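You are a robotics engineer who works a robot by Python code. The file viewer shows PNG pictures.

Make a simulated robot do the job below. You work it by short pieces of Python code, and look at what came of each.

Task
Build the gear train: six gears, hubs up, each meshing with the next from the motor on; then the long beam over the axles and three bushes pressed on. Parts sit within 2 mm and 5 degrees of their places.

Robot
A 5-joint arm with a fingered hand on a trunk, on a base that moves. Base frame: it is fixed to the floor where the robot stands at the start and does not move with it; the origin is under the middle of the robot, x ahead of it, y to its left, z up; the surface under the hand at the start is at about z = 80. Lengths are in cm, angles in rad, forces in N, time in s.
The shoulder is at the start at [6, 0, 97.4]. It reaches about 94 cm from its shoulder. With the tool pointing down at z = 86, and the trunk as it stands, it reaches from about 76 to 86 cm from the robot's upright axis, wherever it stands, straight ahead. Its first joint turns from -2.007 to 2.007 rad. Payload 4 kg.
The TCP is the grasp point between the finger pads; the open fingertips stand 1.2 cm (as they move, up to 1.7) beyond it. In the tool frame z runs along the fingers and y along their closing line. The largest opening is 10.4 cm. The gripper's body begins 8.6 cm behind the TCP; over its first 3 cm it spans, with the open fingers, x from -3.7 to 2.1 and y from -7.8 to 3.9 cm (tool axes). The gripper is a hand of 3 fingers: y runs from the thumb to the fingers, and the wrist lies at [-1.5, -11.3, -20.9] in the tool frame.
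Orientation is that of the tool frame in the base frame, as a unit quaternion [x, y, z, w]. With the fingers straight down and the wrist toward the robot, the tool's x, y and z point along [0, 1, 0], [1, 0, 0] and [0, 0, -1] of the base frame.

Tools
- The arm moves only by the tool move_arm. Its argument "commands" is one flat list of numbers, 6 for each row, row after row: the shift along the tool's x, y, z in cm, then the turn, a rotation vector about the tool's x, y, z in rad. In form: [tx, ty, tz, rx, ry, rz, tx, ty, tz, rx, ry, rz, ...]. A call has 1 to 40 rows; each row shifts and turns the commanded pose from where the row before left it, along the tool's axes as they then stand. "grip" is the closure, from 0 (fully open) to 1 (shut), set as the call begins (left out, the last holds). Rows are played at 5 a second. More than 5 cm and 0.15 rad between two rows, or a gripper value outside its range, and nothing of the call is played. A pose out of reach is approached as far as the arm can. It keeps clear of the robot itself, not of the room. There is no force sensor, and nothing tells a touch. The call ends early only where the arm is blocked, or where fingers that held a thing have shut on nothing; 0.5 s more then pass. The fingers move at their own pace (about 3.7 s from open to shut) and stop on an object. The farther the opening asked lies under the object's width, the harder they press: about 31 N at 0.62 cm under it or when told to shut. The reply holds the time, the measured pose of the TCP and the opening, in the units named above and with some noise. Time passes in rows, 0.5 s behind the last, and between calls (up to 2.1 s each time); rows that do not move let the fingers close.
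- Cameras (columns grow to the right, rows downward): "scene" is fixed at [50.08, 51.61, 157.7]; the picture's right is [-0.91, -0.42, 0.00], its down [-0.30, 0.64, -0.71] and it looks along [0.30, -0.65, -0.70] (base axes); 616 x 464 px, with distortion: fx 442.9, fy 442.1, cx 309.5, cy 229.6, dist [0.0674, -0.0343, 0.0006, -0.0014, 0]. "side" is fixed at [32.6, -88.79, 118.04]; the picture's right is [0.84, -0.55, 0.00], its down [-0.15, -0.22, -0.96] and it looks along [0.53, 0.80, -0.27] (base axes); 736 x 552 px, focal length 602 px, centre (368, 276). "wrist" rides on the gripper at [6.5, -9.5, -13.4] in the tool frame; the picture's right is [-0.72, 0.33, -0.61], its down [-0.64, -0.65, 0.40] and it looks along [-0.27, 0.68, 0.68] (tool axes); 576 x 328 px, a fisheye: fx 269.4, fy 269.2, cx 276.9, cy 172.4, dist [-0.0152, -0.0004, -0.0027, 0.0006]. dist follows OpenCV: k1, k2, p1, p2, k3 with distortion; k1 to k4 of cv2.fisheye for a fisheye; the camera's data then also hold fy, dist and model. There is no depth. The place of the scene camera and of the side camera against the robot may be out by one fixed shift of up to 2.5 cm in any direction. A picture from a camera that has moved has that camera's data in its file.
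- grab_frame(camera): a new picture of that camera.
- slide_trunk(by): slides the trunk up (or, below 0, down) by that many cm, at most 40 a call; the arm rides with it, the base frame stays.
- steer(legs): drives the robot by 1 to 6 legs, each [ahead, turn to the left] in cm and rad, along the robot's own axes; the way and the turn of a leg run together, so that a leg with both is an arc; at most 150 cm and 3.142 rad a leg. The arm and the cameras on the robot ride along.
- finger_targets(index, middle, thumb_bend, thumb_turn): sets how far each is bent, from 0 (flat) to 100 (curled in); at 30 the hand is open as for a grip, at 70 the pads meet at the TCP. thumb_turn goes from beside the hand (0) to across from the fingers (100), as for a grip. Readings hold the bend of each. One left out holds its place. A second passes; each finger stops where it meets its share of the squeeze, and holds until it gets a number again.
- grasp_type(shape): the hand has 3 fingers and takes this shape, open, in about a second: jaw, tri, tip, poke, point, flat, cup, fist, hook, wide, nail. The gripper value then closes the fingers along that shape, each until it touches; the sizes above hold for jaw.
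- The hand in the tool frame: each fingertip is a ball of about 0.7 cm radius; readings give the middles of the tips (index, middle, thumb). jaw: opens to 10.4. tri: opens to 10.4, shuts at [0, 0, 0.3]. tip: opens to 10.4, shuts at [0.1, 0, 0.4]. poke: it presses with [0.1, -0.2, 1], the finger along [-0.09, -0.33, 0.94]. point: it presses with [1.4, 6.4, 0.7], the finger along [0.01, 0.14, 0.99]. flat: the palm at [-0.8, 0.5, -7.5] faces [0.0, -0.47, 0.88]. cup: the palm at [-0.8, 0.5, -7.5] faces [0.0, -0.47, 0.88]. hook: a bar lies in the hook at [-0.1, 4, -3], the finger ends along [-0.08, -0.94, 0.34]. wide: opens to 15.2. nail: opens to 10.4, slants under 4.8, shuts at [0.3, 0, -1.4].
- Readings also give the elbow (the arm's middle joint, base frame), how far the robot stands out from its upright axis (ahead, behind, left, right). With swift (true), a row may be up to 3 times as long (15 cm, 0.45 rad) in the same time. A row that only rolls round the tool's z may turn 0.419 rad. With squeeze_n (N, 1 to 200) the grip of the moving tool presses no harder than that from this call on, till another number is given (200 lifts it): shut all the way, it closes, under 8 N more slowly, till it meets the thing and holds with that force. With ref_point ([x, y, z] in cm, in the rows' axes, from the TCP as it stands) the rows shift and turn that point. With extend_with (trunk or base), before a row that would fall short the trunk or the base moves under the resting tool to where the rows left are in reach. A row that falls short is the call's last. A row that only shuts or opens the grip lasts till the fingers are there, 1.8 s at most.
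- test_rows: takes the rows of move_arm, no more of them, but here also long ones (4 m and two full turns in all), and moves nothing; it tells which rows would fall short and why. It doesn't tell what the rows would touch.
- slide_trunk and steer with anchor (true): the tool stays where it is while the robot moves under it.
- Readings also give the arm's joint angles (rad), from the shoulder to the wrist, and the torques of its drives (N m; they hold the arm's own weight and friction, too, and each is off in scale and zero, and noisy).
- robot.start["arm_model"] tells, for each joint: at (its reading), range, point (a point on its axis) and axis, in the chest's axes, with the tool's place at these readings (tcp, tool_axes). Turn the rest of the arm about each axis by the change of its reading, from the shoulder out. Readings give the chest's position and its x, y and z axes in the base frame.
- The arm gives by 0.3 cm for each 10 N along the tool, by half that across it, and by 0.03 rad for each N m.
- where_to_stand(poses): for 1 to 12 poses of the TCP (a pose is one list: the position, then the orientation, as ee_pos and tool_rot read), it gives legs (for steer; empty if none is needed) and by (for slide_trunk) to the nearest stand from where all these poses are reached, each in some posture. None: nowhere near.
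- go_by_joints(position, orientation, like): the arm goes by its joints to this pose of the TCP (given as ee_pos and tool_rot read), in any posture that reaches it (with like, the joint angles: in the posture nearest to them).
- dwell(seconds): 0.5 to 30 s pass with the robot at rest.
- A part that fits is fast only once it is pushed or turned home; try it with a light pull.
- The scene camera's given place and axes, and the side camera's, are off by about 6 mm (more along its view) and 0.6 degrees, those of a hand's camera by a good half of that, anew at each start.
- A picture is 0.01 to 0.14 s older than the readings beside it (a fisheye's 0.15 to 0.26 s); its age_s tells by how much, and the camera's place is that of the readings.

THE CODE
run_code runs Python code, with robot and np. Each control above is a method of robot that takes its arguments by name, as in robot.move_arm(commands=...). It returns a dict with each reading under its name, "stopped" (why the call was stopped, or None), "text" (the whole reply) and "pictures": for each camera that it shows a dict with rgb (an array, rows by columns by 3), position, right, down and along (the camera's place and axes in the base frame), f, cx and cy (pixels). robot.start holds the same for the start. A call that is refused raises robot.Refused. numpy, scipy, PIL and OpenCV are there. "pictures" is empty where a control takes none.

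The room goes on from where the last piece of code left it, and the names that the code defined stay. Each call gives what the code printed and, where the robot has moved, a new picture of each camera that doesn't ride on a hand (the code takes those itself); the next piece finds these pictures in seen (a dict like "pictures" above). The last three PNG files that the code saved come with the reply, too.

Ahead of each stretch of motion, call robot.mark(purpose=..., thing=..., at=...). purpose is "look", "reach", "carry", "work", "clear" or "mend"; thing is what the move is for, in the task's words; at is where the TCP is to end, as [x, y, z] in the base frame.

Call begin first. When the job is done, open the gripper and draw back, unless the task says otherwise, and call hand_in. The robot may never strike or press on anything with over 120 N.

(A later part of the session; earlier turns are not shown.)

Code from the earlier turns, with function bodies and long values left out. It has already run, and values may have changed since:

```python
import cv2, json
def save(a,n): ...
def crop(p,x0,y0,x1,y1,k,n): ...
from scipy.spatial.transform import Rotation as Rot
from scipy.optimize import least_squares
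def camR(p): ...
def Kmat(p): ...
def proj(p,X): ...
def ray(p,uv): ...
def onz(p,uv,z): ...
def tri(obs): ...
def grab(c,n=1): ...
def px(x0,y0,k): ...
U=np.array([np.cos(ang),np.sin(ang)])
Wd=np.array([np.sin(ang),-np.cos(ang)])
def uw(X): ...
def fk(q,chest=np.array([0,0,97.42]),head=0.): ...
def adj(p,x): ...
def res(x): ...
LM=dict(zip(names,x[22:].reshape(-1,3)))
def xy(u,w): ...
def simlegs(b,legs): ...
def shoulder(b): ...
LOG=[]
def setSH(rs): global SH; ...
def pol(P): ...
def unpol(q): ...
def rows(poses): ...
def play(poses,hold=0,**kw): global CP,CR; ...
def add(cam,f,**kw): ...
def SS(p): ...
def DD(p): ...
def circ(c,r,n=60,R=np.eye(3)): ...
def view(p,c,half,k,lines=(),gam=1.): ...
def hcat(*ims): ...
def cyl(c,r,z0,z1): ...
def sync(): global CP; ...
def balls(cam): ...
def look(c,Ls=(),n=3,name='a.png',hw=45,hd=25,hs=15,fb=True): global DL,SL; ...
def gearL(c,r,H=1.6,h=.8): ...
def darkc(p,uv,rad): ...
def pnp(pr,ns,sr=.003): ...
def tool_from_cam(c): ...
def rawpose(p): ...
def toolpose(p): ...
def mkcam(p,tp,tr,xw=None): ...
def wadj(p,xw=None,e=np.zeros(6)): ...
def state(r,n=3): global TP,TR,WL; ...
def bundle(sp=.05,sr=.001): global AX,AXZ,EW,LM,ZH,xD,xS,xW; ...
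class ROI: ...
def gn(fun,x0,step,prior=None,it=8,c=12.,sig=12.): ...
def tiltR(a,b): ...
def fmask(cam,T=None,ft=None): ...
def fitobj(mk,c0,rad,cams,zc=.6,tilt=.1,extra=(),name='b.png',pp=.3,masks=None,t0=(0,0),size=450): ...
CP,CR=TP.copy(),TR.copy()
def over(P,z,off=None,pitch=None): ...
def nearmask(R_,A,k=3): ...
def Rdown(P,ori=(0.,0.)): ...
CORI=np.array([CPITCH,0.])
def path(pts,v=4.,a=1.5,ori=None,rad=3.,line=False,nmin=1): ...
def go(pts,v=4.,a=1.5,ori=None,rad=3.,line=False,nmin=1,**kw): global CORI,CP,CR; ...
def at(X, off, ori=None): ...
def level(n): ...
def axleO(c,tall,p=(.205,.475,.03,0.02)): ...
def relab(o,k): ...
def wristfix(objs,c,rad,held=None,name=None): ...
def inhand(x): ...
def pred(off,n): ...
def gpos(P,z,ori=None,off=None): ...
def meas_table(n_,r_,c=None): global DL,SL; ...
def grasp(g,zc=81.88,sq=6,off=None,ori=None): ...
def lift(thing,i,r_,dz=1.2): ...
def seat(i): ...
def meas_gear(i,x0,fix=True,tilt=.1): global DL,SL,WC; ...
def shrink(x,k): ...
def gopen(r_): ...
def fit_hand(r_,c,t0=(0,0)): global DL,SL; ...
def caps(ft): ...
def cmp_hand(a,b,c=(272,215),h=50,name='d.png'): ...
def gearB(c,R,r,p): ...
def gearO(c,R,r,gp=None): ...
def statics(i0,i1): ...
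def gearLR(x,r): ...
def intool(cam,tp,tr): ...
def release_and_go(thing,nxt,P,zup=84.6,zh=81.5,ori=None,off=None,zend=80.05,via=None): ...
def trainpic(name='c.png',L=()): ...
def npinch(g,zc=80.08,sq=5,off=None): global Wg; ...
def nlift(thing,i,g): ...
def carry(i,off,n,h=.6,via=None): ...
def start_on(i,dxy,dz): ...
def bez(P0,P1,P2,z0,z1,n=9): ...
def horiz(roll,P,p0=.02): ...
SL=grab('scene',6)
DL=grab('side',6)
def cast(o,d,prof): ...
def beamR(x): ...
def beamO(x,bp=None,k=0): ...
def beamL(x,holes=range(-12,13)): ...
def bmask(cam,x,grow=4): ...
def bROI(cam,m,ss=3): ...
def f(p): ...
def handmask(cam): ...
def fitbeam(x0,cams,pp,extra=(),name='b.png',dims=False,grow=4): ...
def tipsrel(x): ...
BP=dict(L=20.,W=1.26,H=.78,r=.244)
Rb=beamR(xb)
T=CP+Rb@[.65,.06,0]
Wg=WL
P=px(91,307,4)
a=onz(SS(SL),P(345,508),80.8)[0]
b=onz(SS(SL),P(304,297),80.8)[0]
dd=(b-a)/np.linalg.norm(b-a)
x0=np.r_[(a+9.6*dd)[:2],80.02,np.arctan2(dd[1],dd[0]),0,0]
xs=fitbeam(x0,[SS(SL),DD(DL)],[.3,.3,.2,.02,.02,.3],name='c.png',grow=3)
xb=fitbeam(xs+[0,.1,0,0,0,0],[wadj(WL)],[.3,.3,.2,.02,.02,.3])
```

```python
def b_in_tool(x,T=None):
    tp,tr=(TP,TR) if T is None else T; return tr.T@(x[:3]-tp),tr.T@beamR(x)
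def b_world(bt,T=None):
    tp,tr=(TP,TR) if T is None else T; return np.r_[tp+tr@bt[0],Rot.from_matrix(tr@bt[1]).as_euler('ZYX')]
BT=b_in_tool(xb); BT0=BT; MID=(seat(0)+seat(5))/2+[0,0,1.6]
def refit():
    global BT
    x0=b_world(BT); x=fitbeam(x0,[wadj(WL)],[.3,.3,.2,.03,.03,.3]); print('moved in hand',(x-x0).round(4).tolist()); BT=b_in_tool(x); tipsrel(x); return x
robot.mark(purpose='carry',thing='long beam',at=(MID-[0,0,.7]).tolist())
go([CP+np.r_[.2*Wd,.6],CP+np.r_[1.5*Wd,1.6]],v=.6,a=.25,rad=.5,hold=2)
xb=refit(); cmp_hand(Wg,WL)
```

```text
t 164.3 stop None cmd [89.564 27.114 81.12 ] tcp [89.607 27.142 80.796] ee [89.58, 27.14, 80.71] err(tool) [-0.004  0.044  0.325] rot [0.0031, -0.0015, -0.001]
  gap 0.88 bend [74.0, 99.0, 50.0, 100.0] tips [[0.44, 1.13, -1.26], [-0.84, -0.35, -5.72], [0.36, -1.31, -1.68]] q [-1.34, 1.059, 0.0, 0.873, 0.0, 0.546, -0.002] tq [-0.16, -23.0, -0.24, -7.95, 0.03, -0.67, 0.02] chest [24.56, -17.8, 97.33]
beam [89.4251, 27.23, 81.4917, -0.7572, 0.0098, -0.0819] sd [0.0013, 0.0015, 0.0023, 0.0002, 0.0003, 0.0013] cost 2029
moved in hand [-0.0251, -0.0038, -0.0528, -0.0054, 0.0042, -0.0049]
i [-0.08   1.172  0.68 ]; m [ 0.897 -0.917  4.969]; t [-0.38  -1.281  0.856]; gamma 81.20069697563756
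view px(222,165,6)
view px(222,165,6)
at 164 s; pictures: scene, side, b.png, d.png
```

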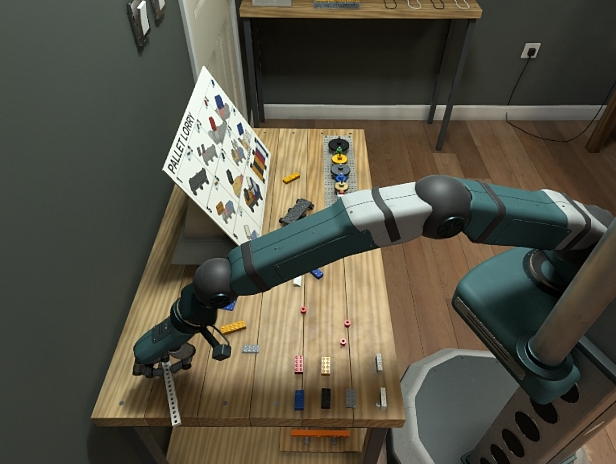

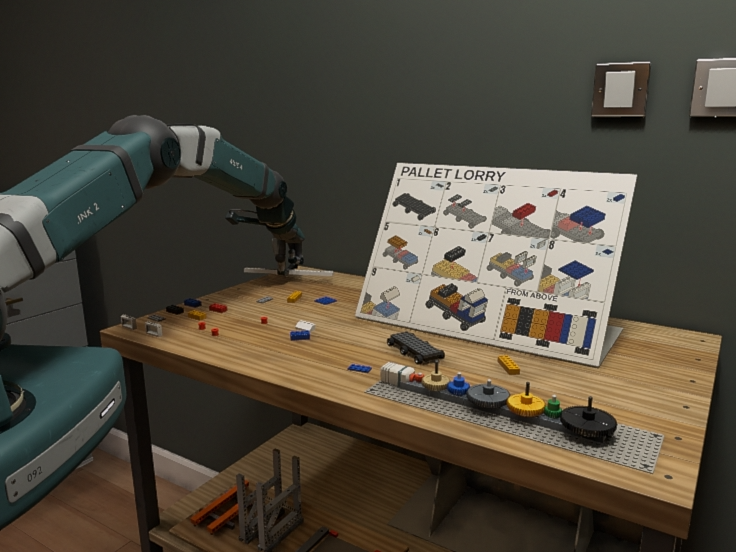

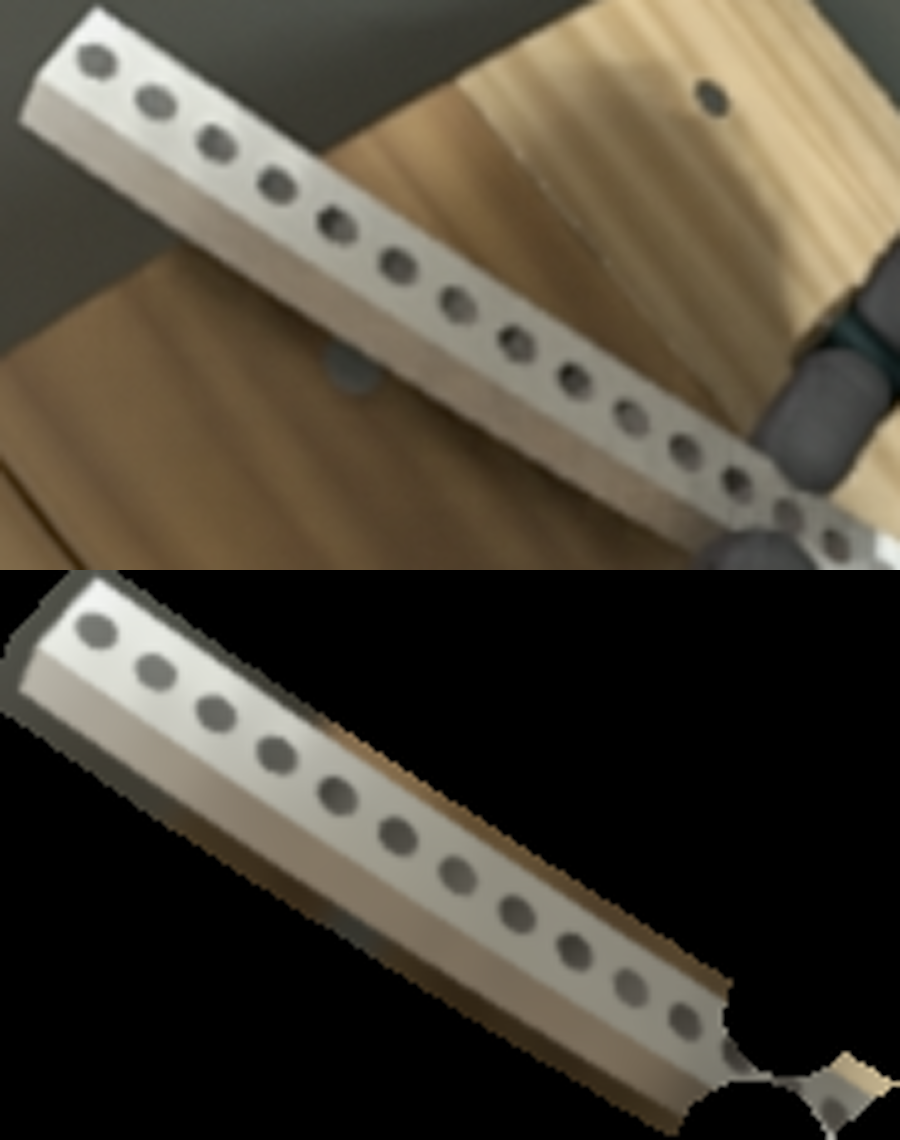

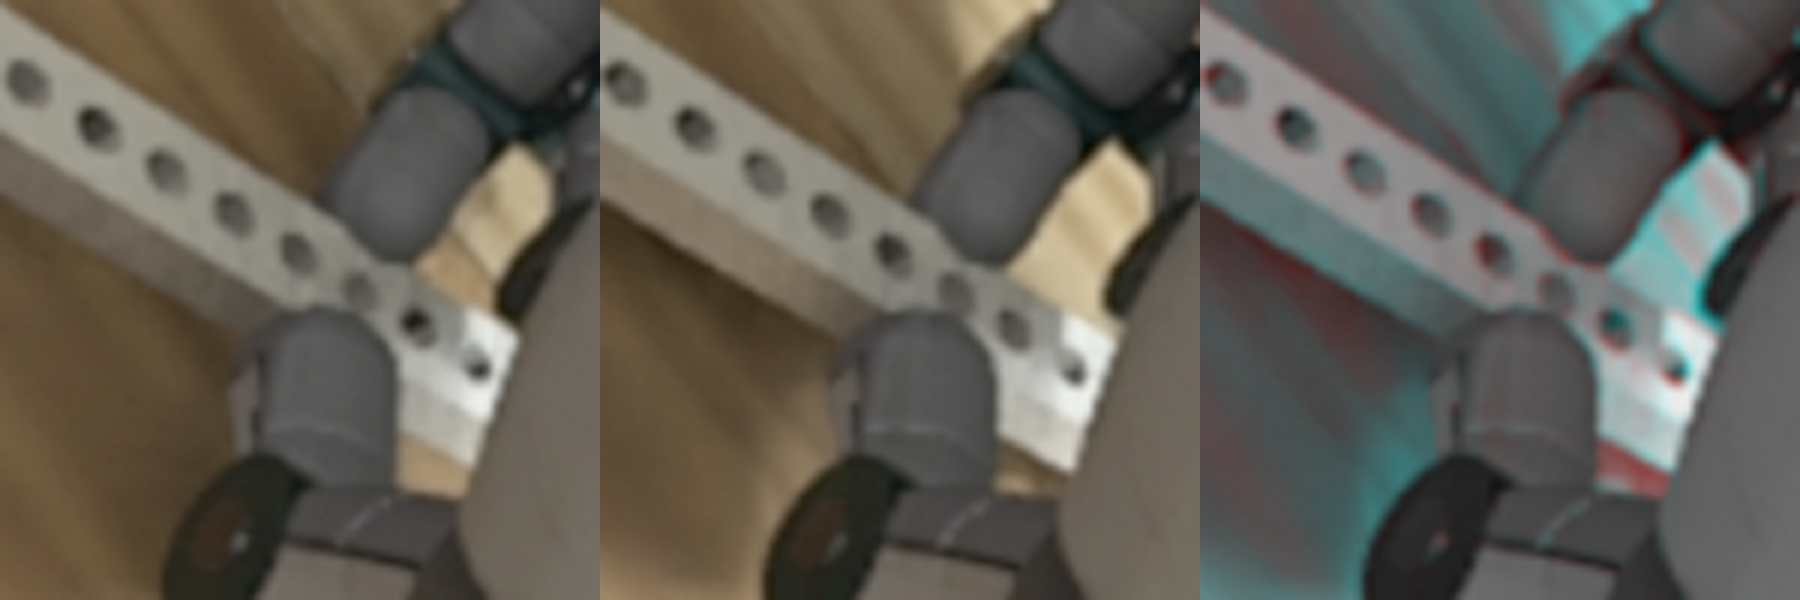

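```python
r=LOG[-1]; print({k:r[k] for k in r if k not in('text',)})
AYAW=np.arctan2(*(AX[5]-AX[0])[1::-1]); print(AYAW)
LORI=level(BT[1][:,2]); print('level',LORI)
SH0=SH.copy(); c0=np.array(r['chest position'][:2]); h0=np.arctan2(r['chest axes'][0][1],r['chest axes'][0][0]); print(uw(c0),h0)
def drive(legs,c=c0,h=h0,n=12):
    out=[]; c=c.copy()
    for s,t in legs:
        for k in range(n): c=c+s/n*np.array([np.cos(h+t/n/2),np.sin(h+t/n/2)]); h+=t/n; out.append((c.copy(),h))
    return out
def yawerr(legs):
    global SH
    c,h=drive(legs)[-1]; SH=c+6*np.array([np.cos(h),np.sin(h)]); T=at(MID,BT[0],LORI); x=b_world(BT,(T,Rdown(T,LORI))); s=SH.copy(); SH=SH0.copy(); return x[3]-AYAW,s,c,h,T
L2=least_squares(lambda l:yawerr([[0,-.62],[l[0],0],[14,.68]])[0]*100,[22.]).x[0]; LEGS=[[0,-.62],[round(L2,1),0],[14,.68]]
e,s,c,h,T=yawerr(LEGS); print(LEGS,e,uw(s),uw(c),h,'reach',np.linalg.norm(T[:2]-s),'rel',np.arctan2(*(T[:2]-s)[::-1])-h)
for k in ('b1','b2','b3','a1t','a6t'): d=LM[k][:2]-s; print(k,uw(LM[k]),np.linalg.norm(d),np.arctan2(d[1],d[0])-h)
for c_,h_ in [(c0,h0)]+drive(LEGS)[5::6]: print(uw(c_),uw(c_+6*np.array([np.cos(h_),np.sin(h_)])+50*np.array([np.cos(h_+1.2),np.sin(h_+1.2)])))
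```

```text
{'stopped': None, 't': 164.3, 'ee_pos': [89.58, 27.14, 80.71], 'tool_rot': [0.44, 0.898, 0.007, 0.004], 'finger_gap': 0.88, 'shape': 'nail', 'bend': [74.0, 99.0, 50.0, 100.0], 'fingertips': [[0.44, 1.13, -1.26], [-0.84, -0.35, -5.72], [0.36, -1.31, -1.68]], 'joint angles': [-1.34, 1.059, 0.0, 0.873, 0.0, 0.546, -0.002], 'joint torques': [-0.16, -23.0, -0.24, -7.95, 0.03, -0.67, 0.02], 'elbow': [54.13, -2.33, 110.75], "joints allow a turn about the tool's z of": [0.0, 0.0], 'trunk travel left (down, up)': [-48.7, 50.3], 'robot x, y, heading': [24.46, -17.86, -0.684], 'stands out': [28.6, 28.6, 81.5, 32.6], 'chest position': [24.56, -17.8, 97.33], 'chest axes': [[0.7761, -0.6306, 0.0], [0.6306, 0.7761, -0.0004], [0.0003, 0.0003, 1.0]]}
-1.1503865485875142
level [0.099 0.002]
[[-35.791  21.315]] -0.6823311071026932
[[0, -0.62], [np.float64(23.7), 0], [14, 0.68]] -0.0009817556431324093 [[-34.201  63.434]] [[-37.173  58.221]] -0.6223311071026938 reach 43.146876476577056 rel 0.9246629796941216
b1 [[18.11  21.316]] 67.15873748445028 1.730415952285719
b2 [[ 9.325 18.255]] 62.73481090739404 1.856585443517253
b3 [[10.383 14.082]] 66.50774899953666 1.8886629831818542
a1t [[ 8.572 59.136]] 42.9889981289993 1.1526843762230214
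a6t [[ 8.384 78.335]] 45.11725976226406 0.715943655256869
[[-35.791  21.315]] [[16.672 22.329]]
[[-35.791  21.315]] [[13.862 38.285]]
[[-35.791  21.315]] [[ 6.318 52.623]]
[[-37.7   33.01]] [[ 4.409 64.318]]
[[-39.608  44.705]] [[ 2.501 76.014]]
[[-39.551  51.672]] [[10.589 67.146]]
[[-37.173  58.221]] [[15.256 56.088]]
at 164 s; pictures: none, as the robot has not moved
```

```python
T=np.r_[SH+52*np.array([np.cos(h0+1.2),np.sin(h0+1.2)]),87.3]
go([CP+np.r_[1.5*Wd-U,2.5],T-np.r_[3*Wd-5*U,.5],T],v=3.,a=.8,rad=4,ori=(.09,0),line=True,hold=1)
xb=refit(); LORI=level(BT[1][:,2]); print(LORI)
L2=least_squares(lambda l:yawerr([[0,-.55],[l[0],0],[9,.61]])[0]*100,[28.]).x[0]; LEGS=[[0,-.55],[round(float(L2),1),0],[9,.61]]
e,s,c,h,T=yawerr(LEGS); print(LEGS,e,uw(s),uw(c),c,h)
```

```text
t 167.5 stop None cmd [74.295  4.09  87.3  ] tcp [74.191  4.169 87.215] ee [74.17, 4.2, 87.23] err(tool) [ 0.118 -0.061  0.079] rot [0.0009, -0.0006, 0.0006]
  gap 0.94 bend [75.0, 99.0, 50.0, 100.0] tips [[0.35, 1.11, -1.37], [-0.84, -0.35, -5.72], [0.29, -1.39, -1.47]] q [-1.169, 0.223, 0.0, 2.14, 0.0, 0.044, 0.0] tq [0.08, -11.98, -0.18, -6.78, 0.06, -0.72, 0.0] chest [24.54, -17.81, 97.33]
beam [74.0965, 4.1944, 87.5389, -0.979, -0.015, -0.0754] sd [0.0047, 0.0026, 0.0053, 0.0006, 0.0007, 0.0025] cost 22249
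moved in hand [0.1129, -0.0691, -0.3641, -0.05, -0.0147, -0.065]
i [-0.156  0.991  1.22 ]; m [ 0.898 -1.274  5.249]; t [-0.357 -1.485  0.913]; gamma 84.04148768708407
[0.163 0.031]
[[0, -0.55], [31.5, 0], [9, 0.61]] -9.220643478058399e-05 [[-33.83   66.556]] [[-36.802  61.344]] [ 40.336 -54.603] -0.6223311071026945
at 168 s; pictures: scene, side, b.png
```

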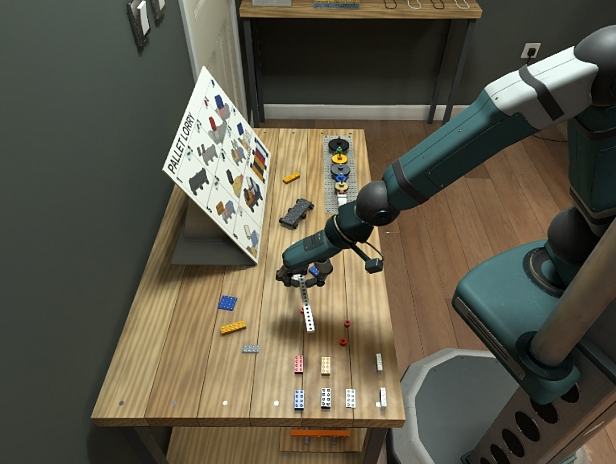

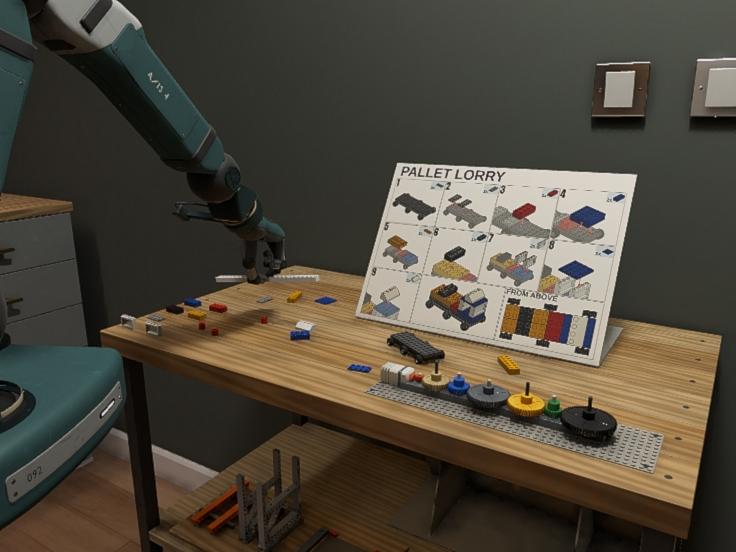

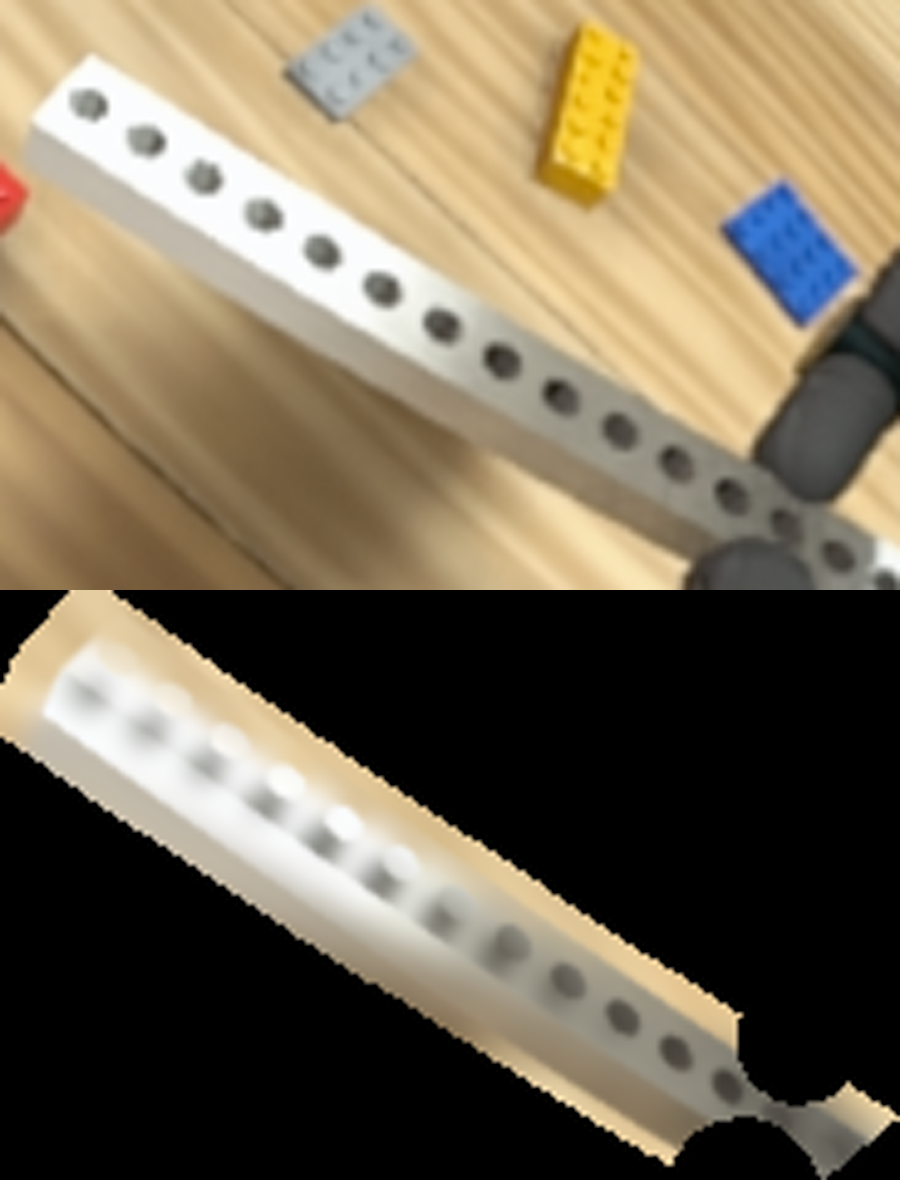

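```python
from scipy.ndimage import map_coordinates
def coarse(x0,cam,ry=.2,rp=.15):
    G=cv2.GaussianBlur(np.log(cam['f32'].mean(-1)+10),(0,0),1.); best=(-1e9,None); ks=np.arange(-12,-1)*.8
    S=lambda P:map_coordinates(G,proj(cam,P).T[::-1],order=1,mode='nearest')
    for dy in np.arange(-ry,ry,.008):
        for dp in np.arange(-rp,rp,.008):
            x=x0+[0,0,0,dy,dp,0]; R=beamR(x); c=x0[:3]+beamR(x0)@[0,0,.6]-R@[0,0,.6]; x[:3]=c
            f=lambda a,b:S(c+np.c_[ks+a,0*ks+b,0*ks+BP['H']]@R.T)
            sc=((f(.4,0)+f(0,.42)+f(0,-.42))/3-f(0,0)).sum()
            if sc>best[0]: best=(sc,x)
    return best[1]
def refit(search=True):
    global BT
    x0=b_world(BT); w=wadj(WL); x=fitbeam(coarse(x0,w) if search else x0,[w],[.3,.3,.2,.03,.03,.3]); print('moved in hand',(x-x0).round(4).tolist()); BT=b_in_tool(x); tipsrel(x); return x
BT=(BT0[0]+[0,0,.05],BT0[1]); xb=refit()
DL=grab('side',3);SL=grab('scene',3)
xs=fitbeam(xb,[SS(SL),DD(DL)],[.3,.3,.2,.02,.02,.3],name='c.png',grow=3); print(xs-xb)
```

```text
beam [73.9146, 4.1272, 87.9776, -0.9791, -0.1123, 0.0147] sd [0.0017, 0.0011, 0.0021, 0.0002, 0.0003, 0.0014] cost 3693
moved in hand [-0.095, -0.136, 0.0701, -0.0552, -0.1074, 0.0203]
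i [-0.048  1.278  0.692]; m [ 1.407 -0.616  4.786]; t [-0.26  -1.215  0.629]; gamma 84.05009679148236
beam [74.0158, 4.0453, 87.789, -0.9738, -0.1064, 0.0269] sd [0.0031, 0.0025, 0.0017, 0.0003, 0.0002, 0.0034] cost 4244
[ 0.101 -0.082 -0.189  0.005  0.006  0.012]
at 168 s; pictures: b.png, c.png
```

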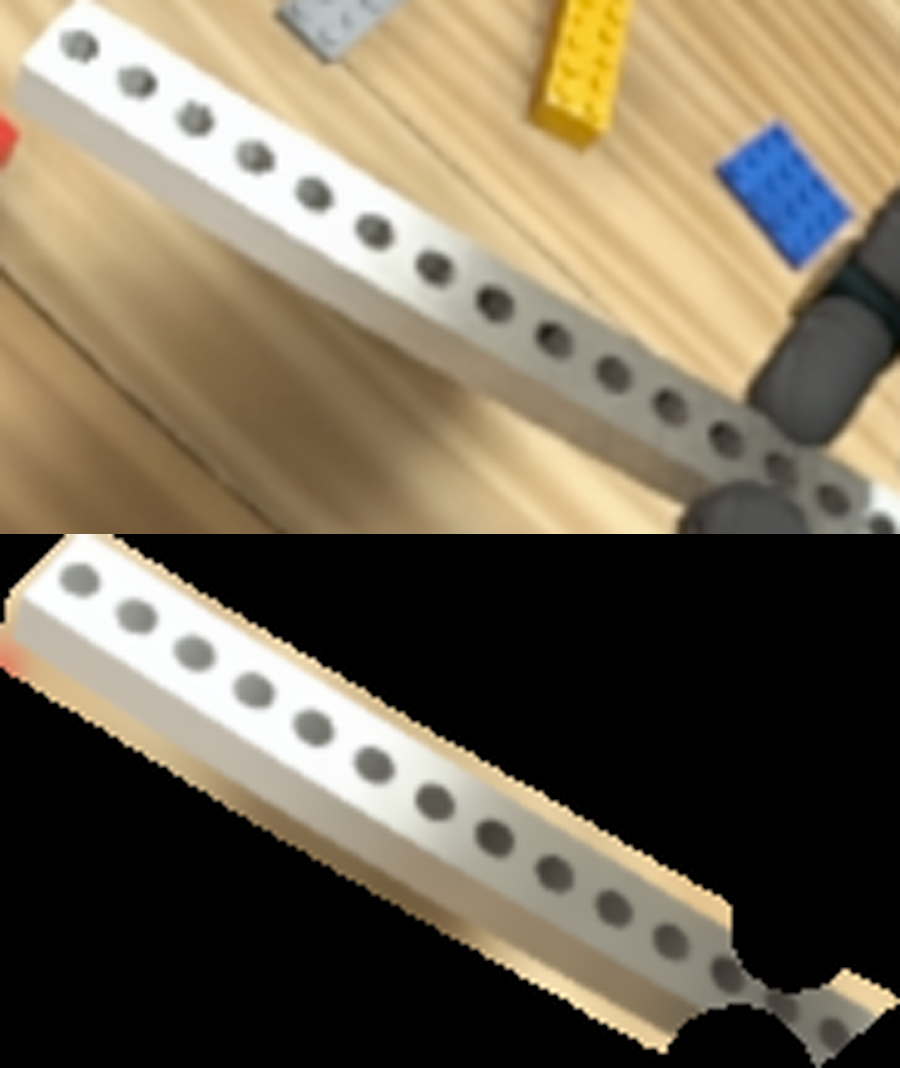

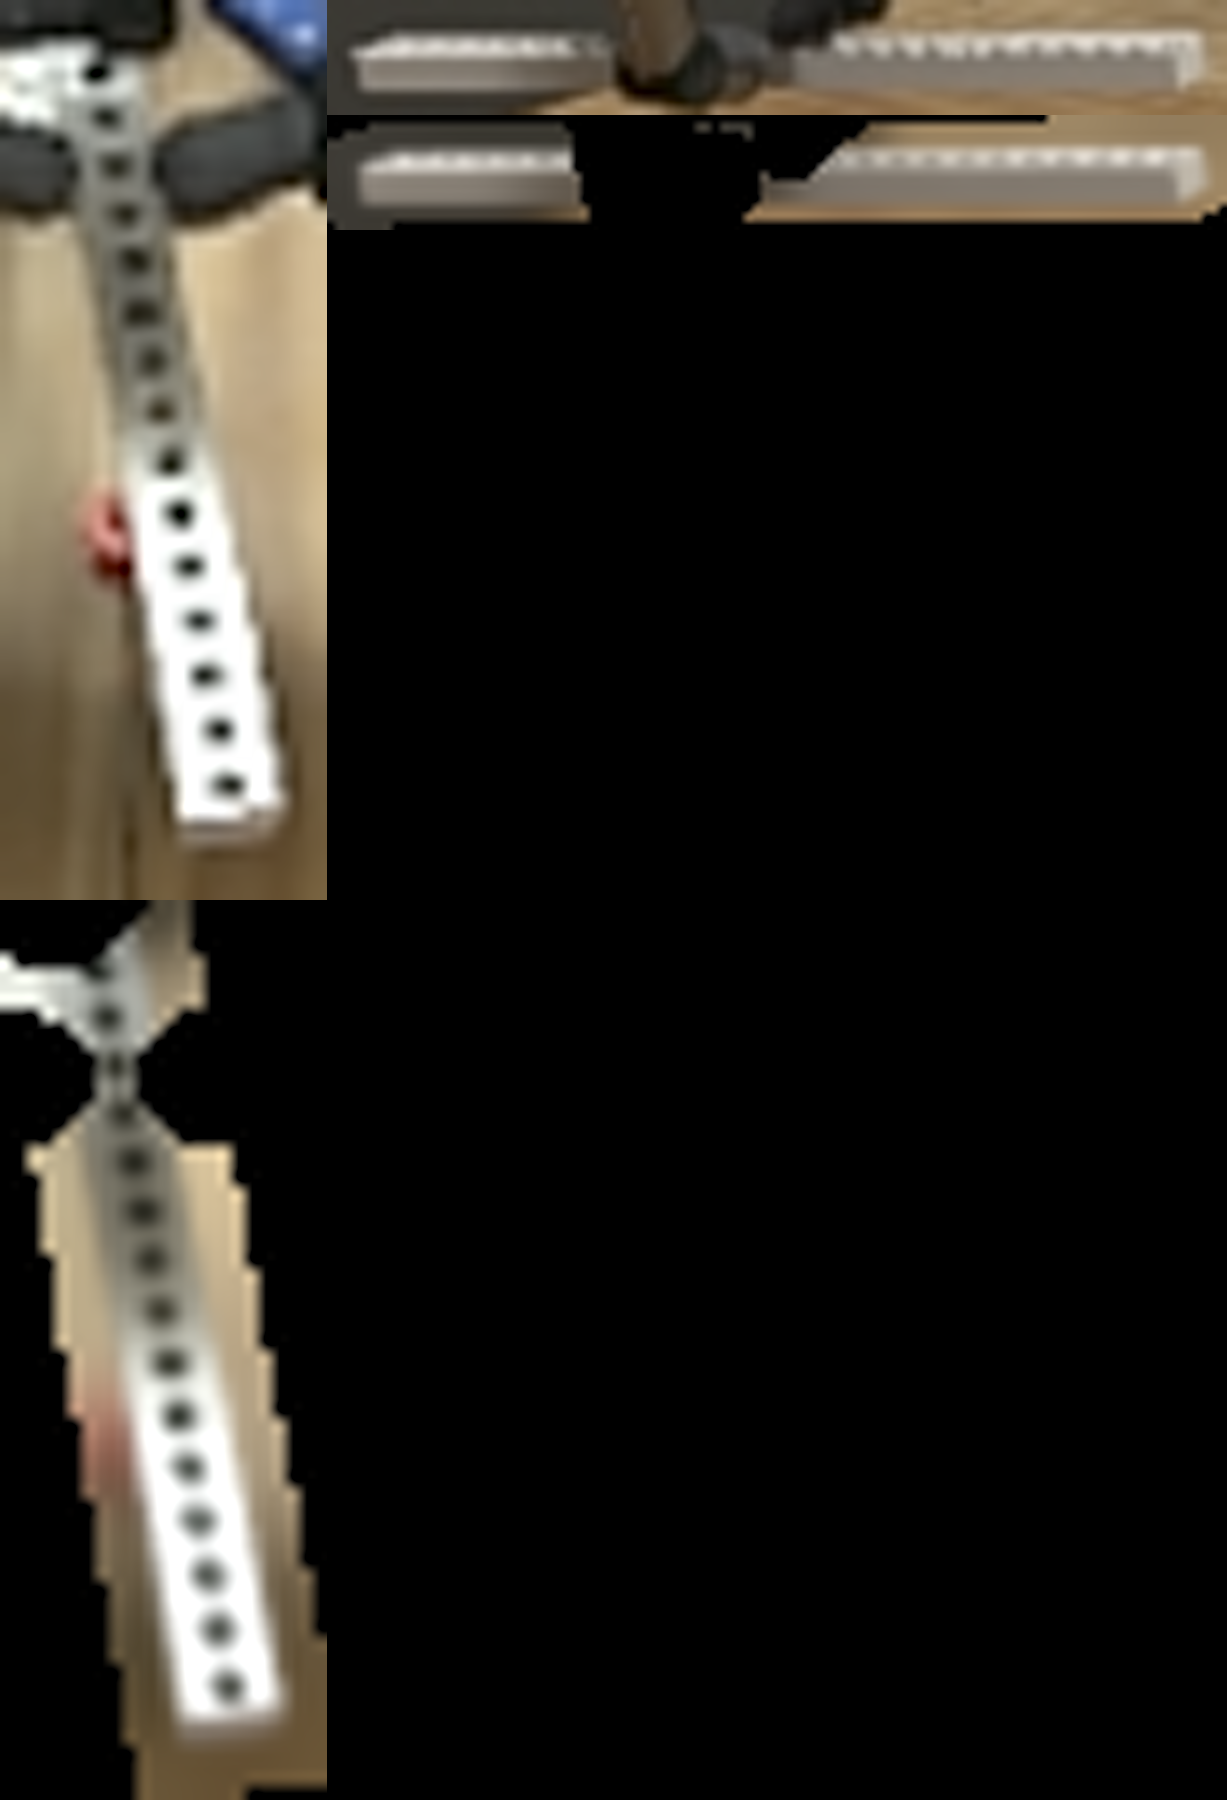

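```python
Wp=WL; r=robot.dwell(seconds=2.); state(r); xb=refit(); cmp_hand(Wp,WL)
```

```text
t 169.5 stop None cmd [74.295  4.09  87.3  ] tcp [74.221  4.173 87.226] ee [74.19, 4.2, 87.23] err(tool) [ 0.108 -0.033  0.071] rot [0.0011, -0.0002, 0.0005]
  gap 0.86 bend [74.0, 99.0, 50.0, 100.0] tips [[0.42, 1.04, -1.4], [-0.84, -0.35, -5.72], [0.34, -1.3, -1.51]] q [-1.169, 0.223, 0.0, 2.138, 0.0, 0.045, 0.0] tq [-0.09, -12.11, -0.08, -6.3, 0.03, -0.79, 0.06] chest [24.55, -17.81, 97.33]
beam [73.892, 4.1658, 88.0444, -1.0098, -0.1078, -0.0108] sd [0.0019, 0.0012, 0.0025, 0.0003, 0.0003, 0.0014] cost 3831
moved in hand [-0.0521, 0.035, 0.0557, -0.0308, 0.0042, -0.0254]
i [-0.111  1.215  0.698]; m [ 1.459 -0.684  4.712]; t [-0.212 -1.124  0.585]; gamma 85.81408766874522
view px(222,165,6)
view px(222,165,6)
at 170 s; pictures: scene, side, b.png, d.png
```

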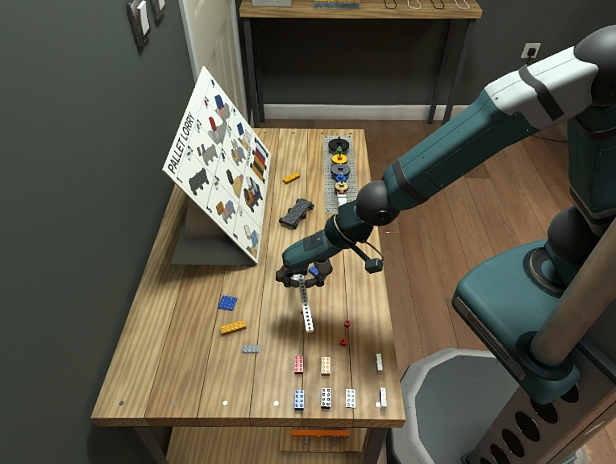

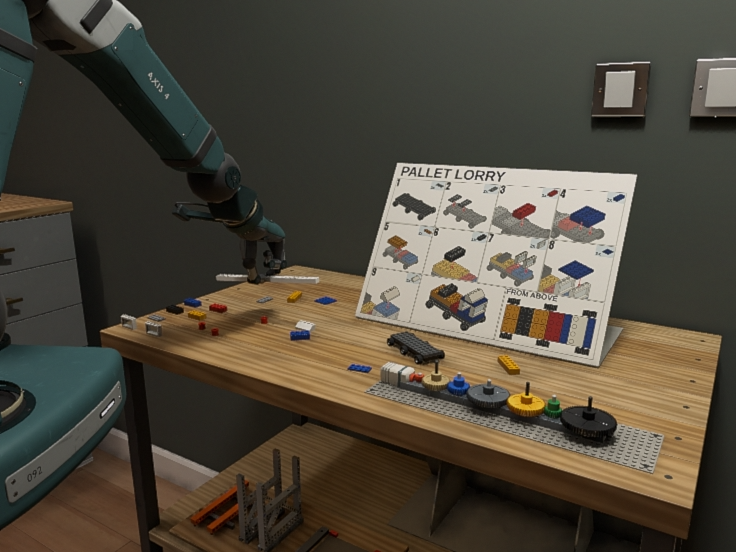

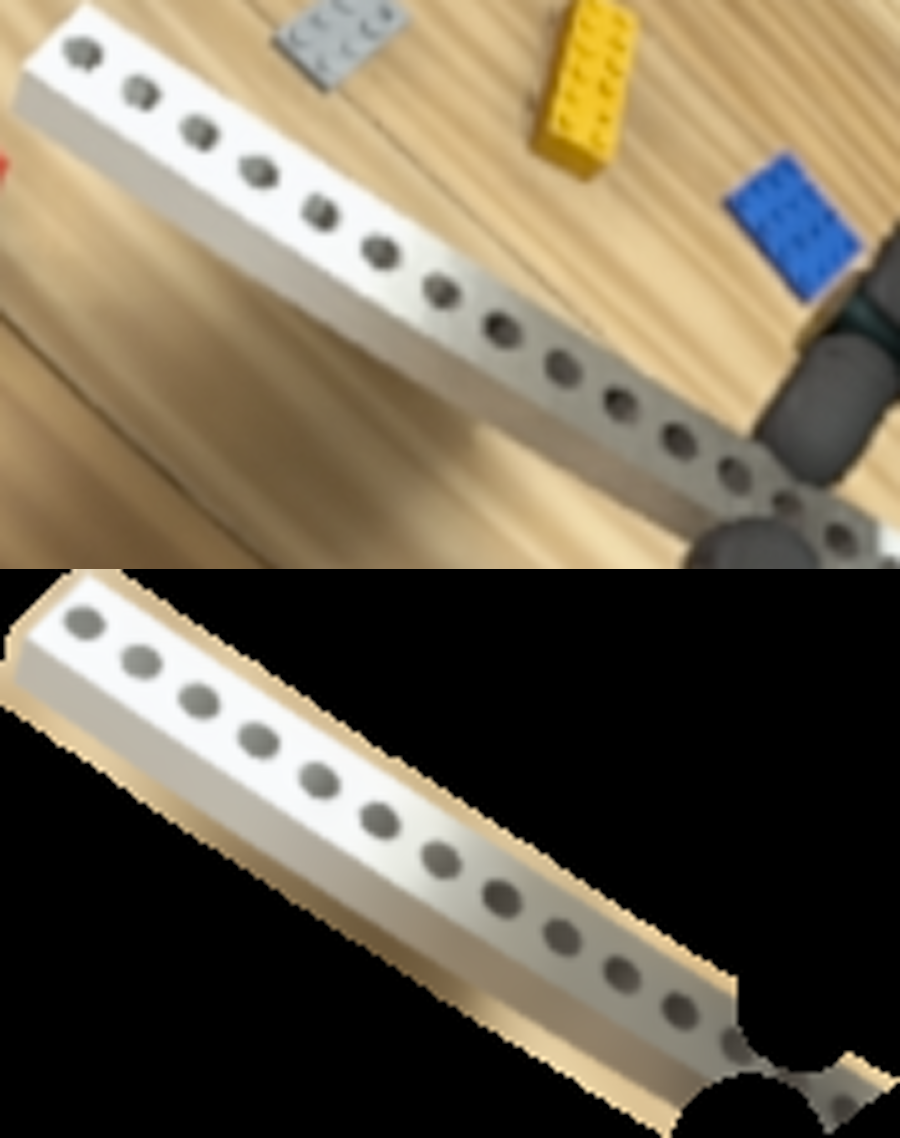

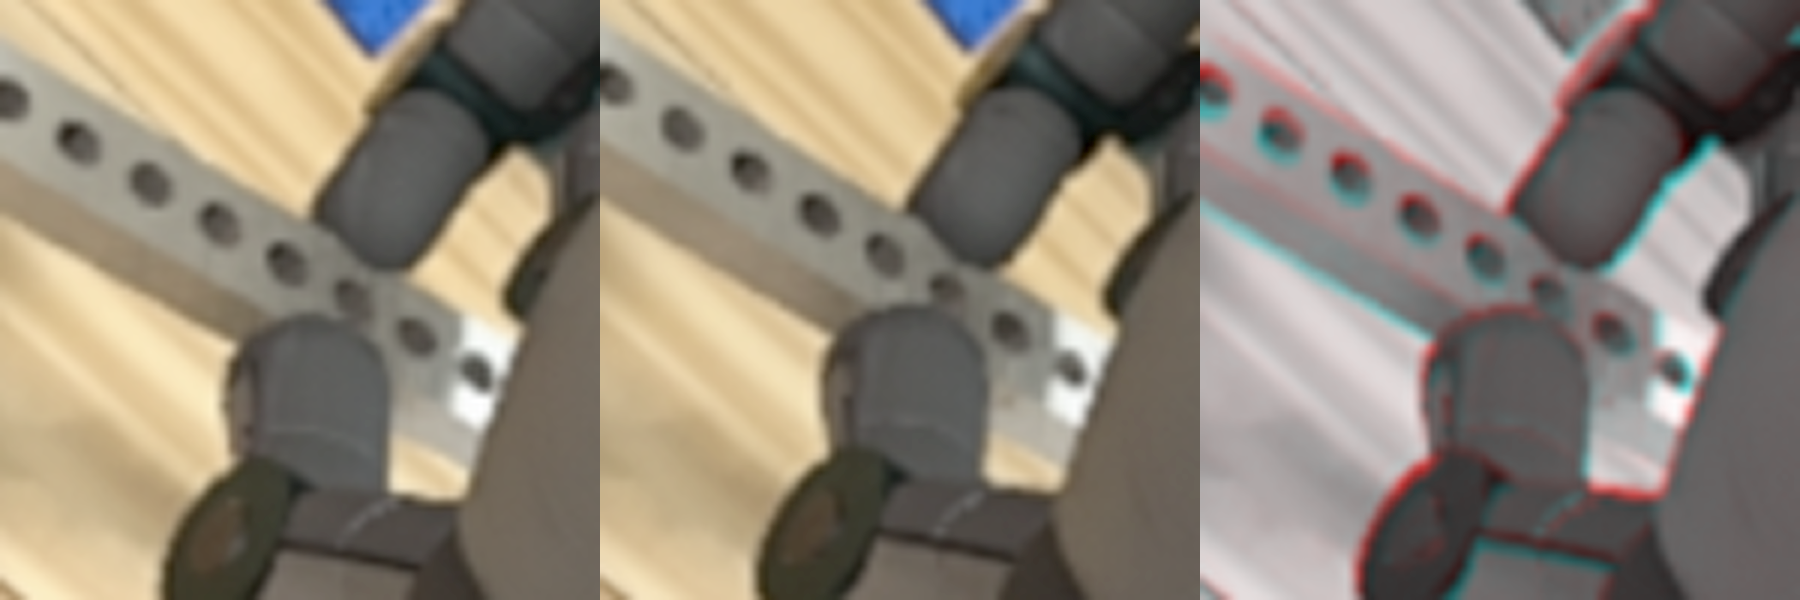

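```python
BTn=BT; xq=xb.copy(); xq[3]-=np.radians(88.5-85.8); BT=b_in_tool(xq); LORI=np.array([.095,.11])
L2=least_squares(lambda l:yawerr([[0,-.55],[l[0],0],[10,.72]])[0]*100,[28.]).x[0]; LEGS=[[0,-.55],[round(float(L2),1),0],[10,.72]]
e,s,c,h,T=yawerr(LEGS); print(LEGS,e,uw(s),uw(c),c,h); BT=BTn
for k in ('b1','b2','b3'): d=LM[k][:2]-s; print(k,np.linalg.norm(d),np.arctan2(d[1],d[0])-h)
robot.mark(purpose='carry',thing='long beam',at=(MID-[0,0,.7]).tolist())
r=robot.steer(legs=LEGS); state(r); print(r['robot x, y, heading'],r['text'][:300])
setSH([r]); CP,CR=TP.copy(),TR.copy(); print(uw(SH),uw(TP))
xb=refit()
```

```text
[[0, -0.55], [37.2, 0], [10, 0.72]] -0.00024341445237885395 [[-33.08   72.649]] [[-36.606  67.795]] [ 43.205 -60.385] -0.5123311071026933
b1 72.49449416308289 1.7293530506849897
b2 68.97065953960313 1.8511934072603722
b3 72.93221685842497 1.8749298882346437
t 175.3 stop None cmd [74.295  4.09  87.3  ] tcp [ 88.053 -30.051  87.108] ee [88.02, -30.07, 87.11] err(tool) [-36.605  -3.873  -0.156] rot [0.0033, 0.0155, -0.1768]
  gap 0.86 bend [74.0, 99.0, 50.0, 100.0] tips [[0.42, 1.04, -1.4], [-0.84, -0.35, -5.72], [0.34, -1.3, -1.51]] q [-1.169, 0.225, 0.0, 2.14, 0.0, 0.044, 0.0] tq [0.4, -11.43, -0.07, -6.64, 0.08, -0.87, 0.0] chest [42.97, -60.33, 97.35]
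[42.63, -60.33, -0.505] t: 175.3
ee_pos: [88.02, -30.07, 87.11]
tool_rot: [0.436, 0.899, 0.039, 0.019]
finger_gap: 0.86
shape: nail
bend: [74.0, 99.0, 50.0, 100.0]
fingertips: [[0.42, 1.04, -1.4], [-0.84, -0.35, -5.72], [0.34, -1.3, -1.51]]
joint angles: [-1.169, 0.225, 0.0, 2.14, 0.0, 0.044, 0.0]
joint torques: [0.4, -11.
[[-33.231  72.472]] [[16.806 58.931]]
beam [87.6891, -30.1481, 87.9901, -0.8379, -0.1071, 0.0008] sd [0.0014, 0.0012, 0.0019, 0.0002, 0.0002, 0.0011] cost 6029
moved in hand [-0.0428, -0.0324, 0.0637, -0.0063, 0.0005, 0.0138]
i [-0.121  1.276  0.618]; m [ 1.458 -0.56   4.657]; t [-0.208 -1.065  0.535]; gamma 86.1625241567378
at 175 s; pictures: scene, side, b.png
```

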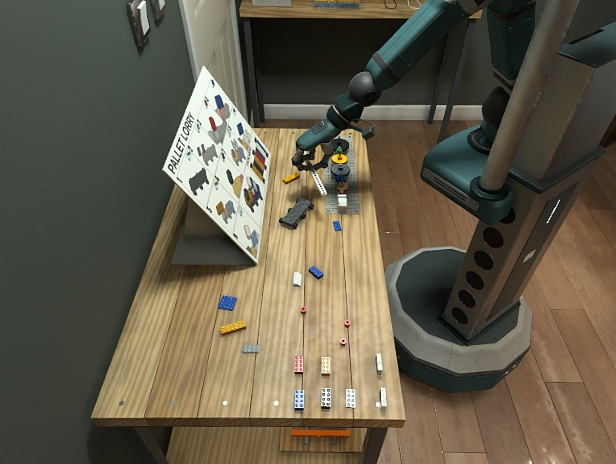

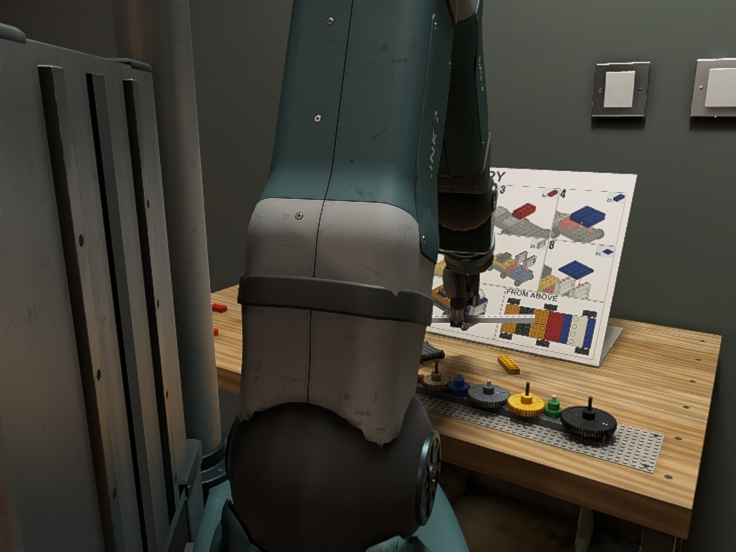

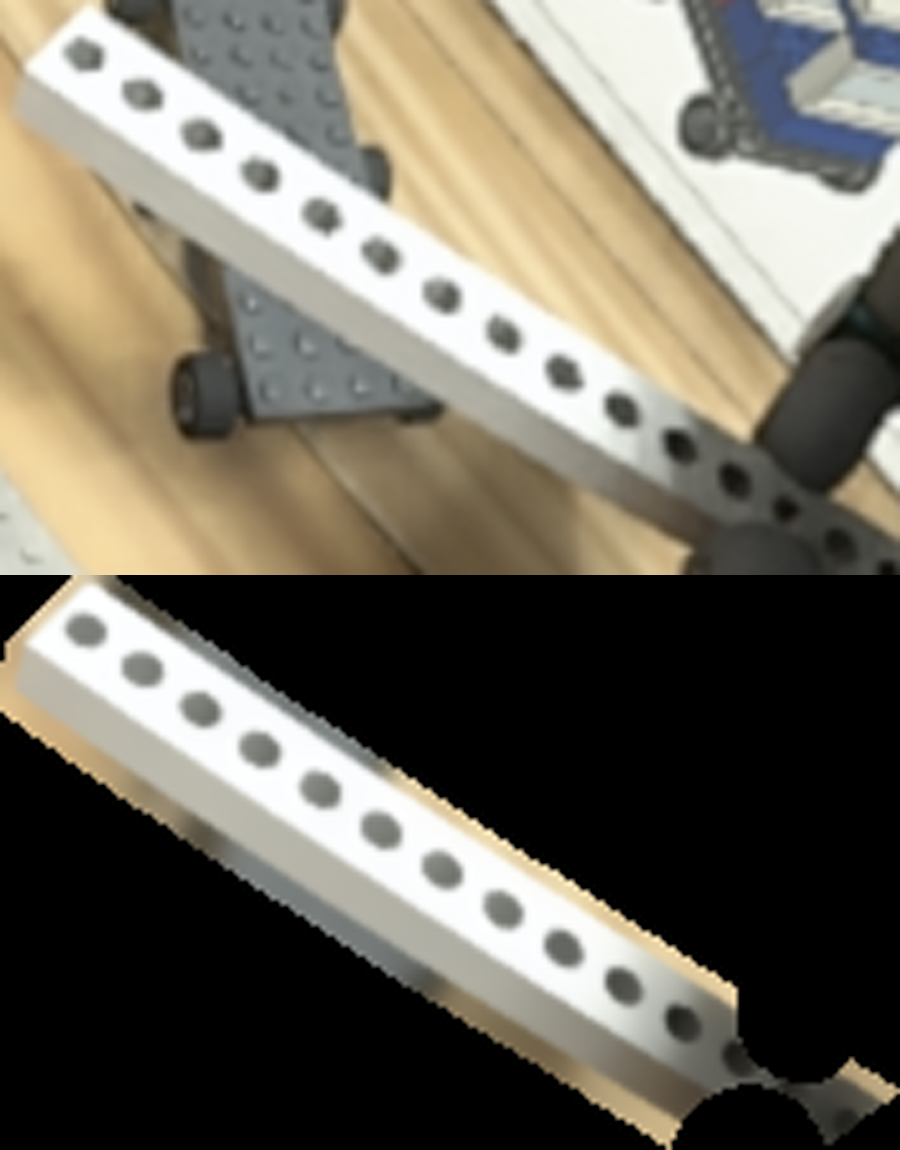

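```python
r=LOG[-1]; hh=(r['robot x, y, heading'][2]+np.arctan2(r['chest axes'][0][1],r['chest axes'][0][0]))/2
pf,Rf=fk(r['joint angles'],np.array(r['chest position']),hh); cf=np.array(r['chest position'])+np.array(r['ee_pos'])-pf; print(cf,hh)
cc=(2*cf[:2]+np.array(r['chest position'][:2])+np.array(r['robot x, y, heading'][:2]))/4; SH=cc+6*np.array([np.cos(hh),np.sin(hh)])
print('ori mismatch',Rot.from_matrix(CR.T@Rdown(CP,CORI)).as_rotvec()); CR=Rdown(CP,CORI)
def bsolve(bt,c,yaw=None,roll=0.):
    yaw=AYAW if yaw is None else yaw
    def f(p):
        x=b_world(bt,(p[:3],Rdown(p[:3],p[3:]))); return np.r_[x[:3]-c,10*(x[3]-yaw),x[5]-roll]
    p=least_squares(f,np.r_[c,CORI]).x; print('beam then',b_world(bt,(p[:3],Rdown(p[:3],p[3:]))),'ori',p[3:]); return p[:3],p[3:]
dv=xb[:3]-wadj(WL)['position']; dv/=np.linalg.norm(dv); BT=b_in_tool(xb+np.r_[.2*dv,0,0,0])
T,o=bsolve(BT,np.r_[MID[:2],85.7])
pts=[T+np.r_[-1.5*Wd+U,2.],T]; print(robot.test_rows(commands=rows(path(pts,2,.5,o,2,True)))['text'])
go(pts,v=2,a=.5,rad=2,ori=o,line=True,hold=2)
xb=refit(); DL=grab('side',3);SL=grab('scene',3)
AL=[(circ(a,.21),(255,0,0)) for a in AX]+[(circ(seat(k)+[0,0,1.6],.7),(0,255,0)) for k in range(6)]
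save(np.vstack([view(wadj(WL),(250,210),(150,100),6,L,.7) for L in (beamL(xb)+AL,())]),'a.png')
```

```text
[ 42.89  -60.322  97.382] -0.5045437300059703
ori mismatch [-0.003  0.     0.002]
beam then [ 84.574 -42.436  85.7    -1.15   -0.003  -0.   ] ori [0.085 0.155]
every row is in reach
fingertips at the last pose, as now bent (base frame): [[85.7, -41.8, 86.5], [84.7, -44.0, 90.5], [83.4, -42.6, 86.4]]
t 178.0 stop None cmd [ 84.776 -42.358  84.952] tcp [ 84.845 -42.304  85.172] ee [84.82, -42.31, 85.18] err(tool) [ 0.049  0.1   -0.209] rot [0.0028, -0.0026, -0.0057]
  gap 0.86 bend [74.0, 99.0, 50.0, 100.0] tips [[0.42, 1.04, -1.4], [-0.84, -0.35, -5.72], [0.34, -1.3, -1.51]] q [-0.976, 0.033, 0.0, 2.473, 0.0, -0.094, 0.152] tq [0.01, -8.05, -0.21, -5.78, 0.09, -0.76, 0.01] chest [42.99, -60.34, 97.35]
beam [84.5918, -42.3165, 85.9416, -1.128, 0.0174, -0.0152] sd [0.0014, 0.0008, 0.0015, 0.0002, 0.0002, 0.0009] cost 6453
moved in hand [-0.0518, 0.0647, 0.0208, 0.0167, 0.0236, -0.0128]
i [-0.106  1.172  0.757]; m [ 1.346 -0.742  4.808]; t [-0.23  -1.166  0.642]; gamma 84.72571948823571
view px(100,110,6)
view px(100,110,6)
at 178 s; pictures: scene, side, b.png
```

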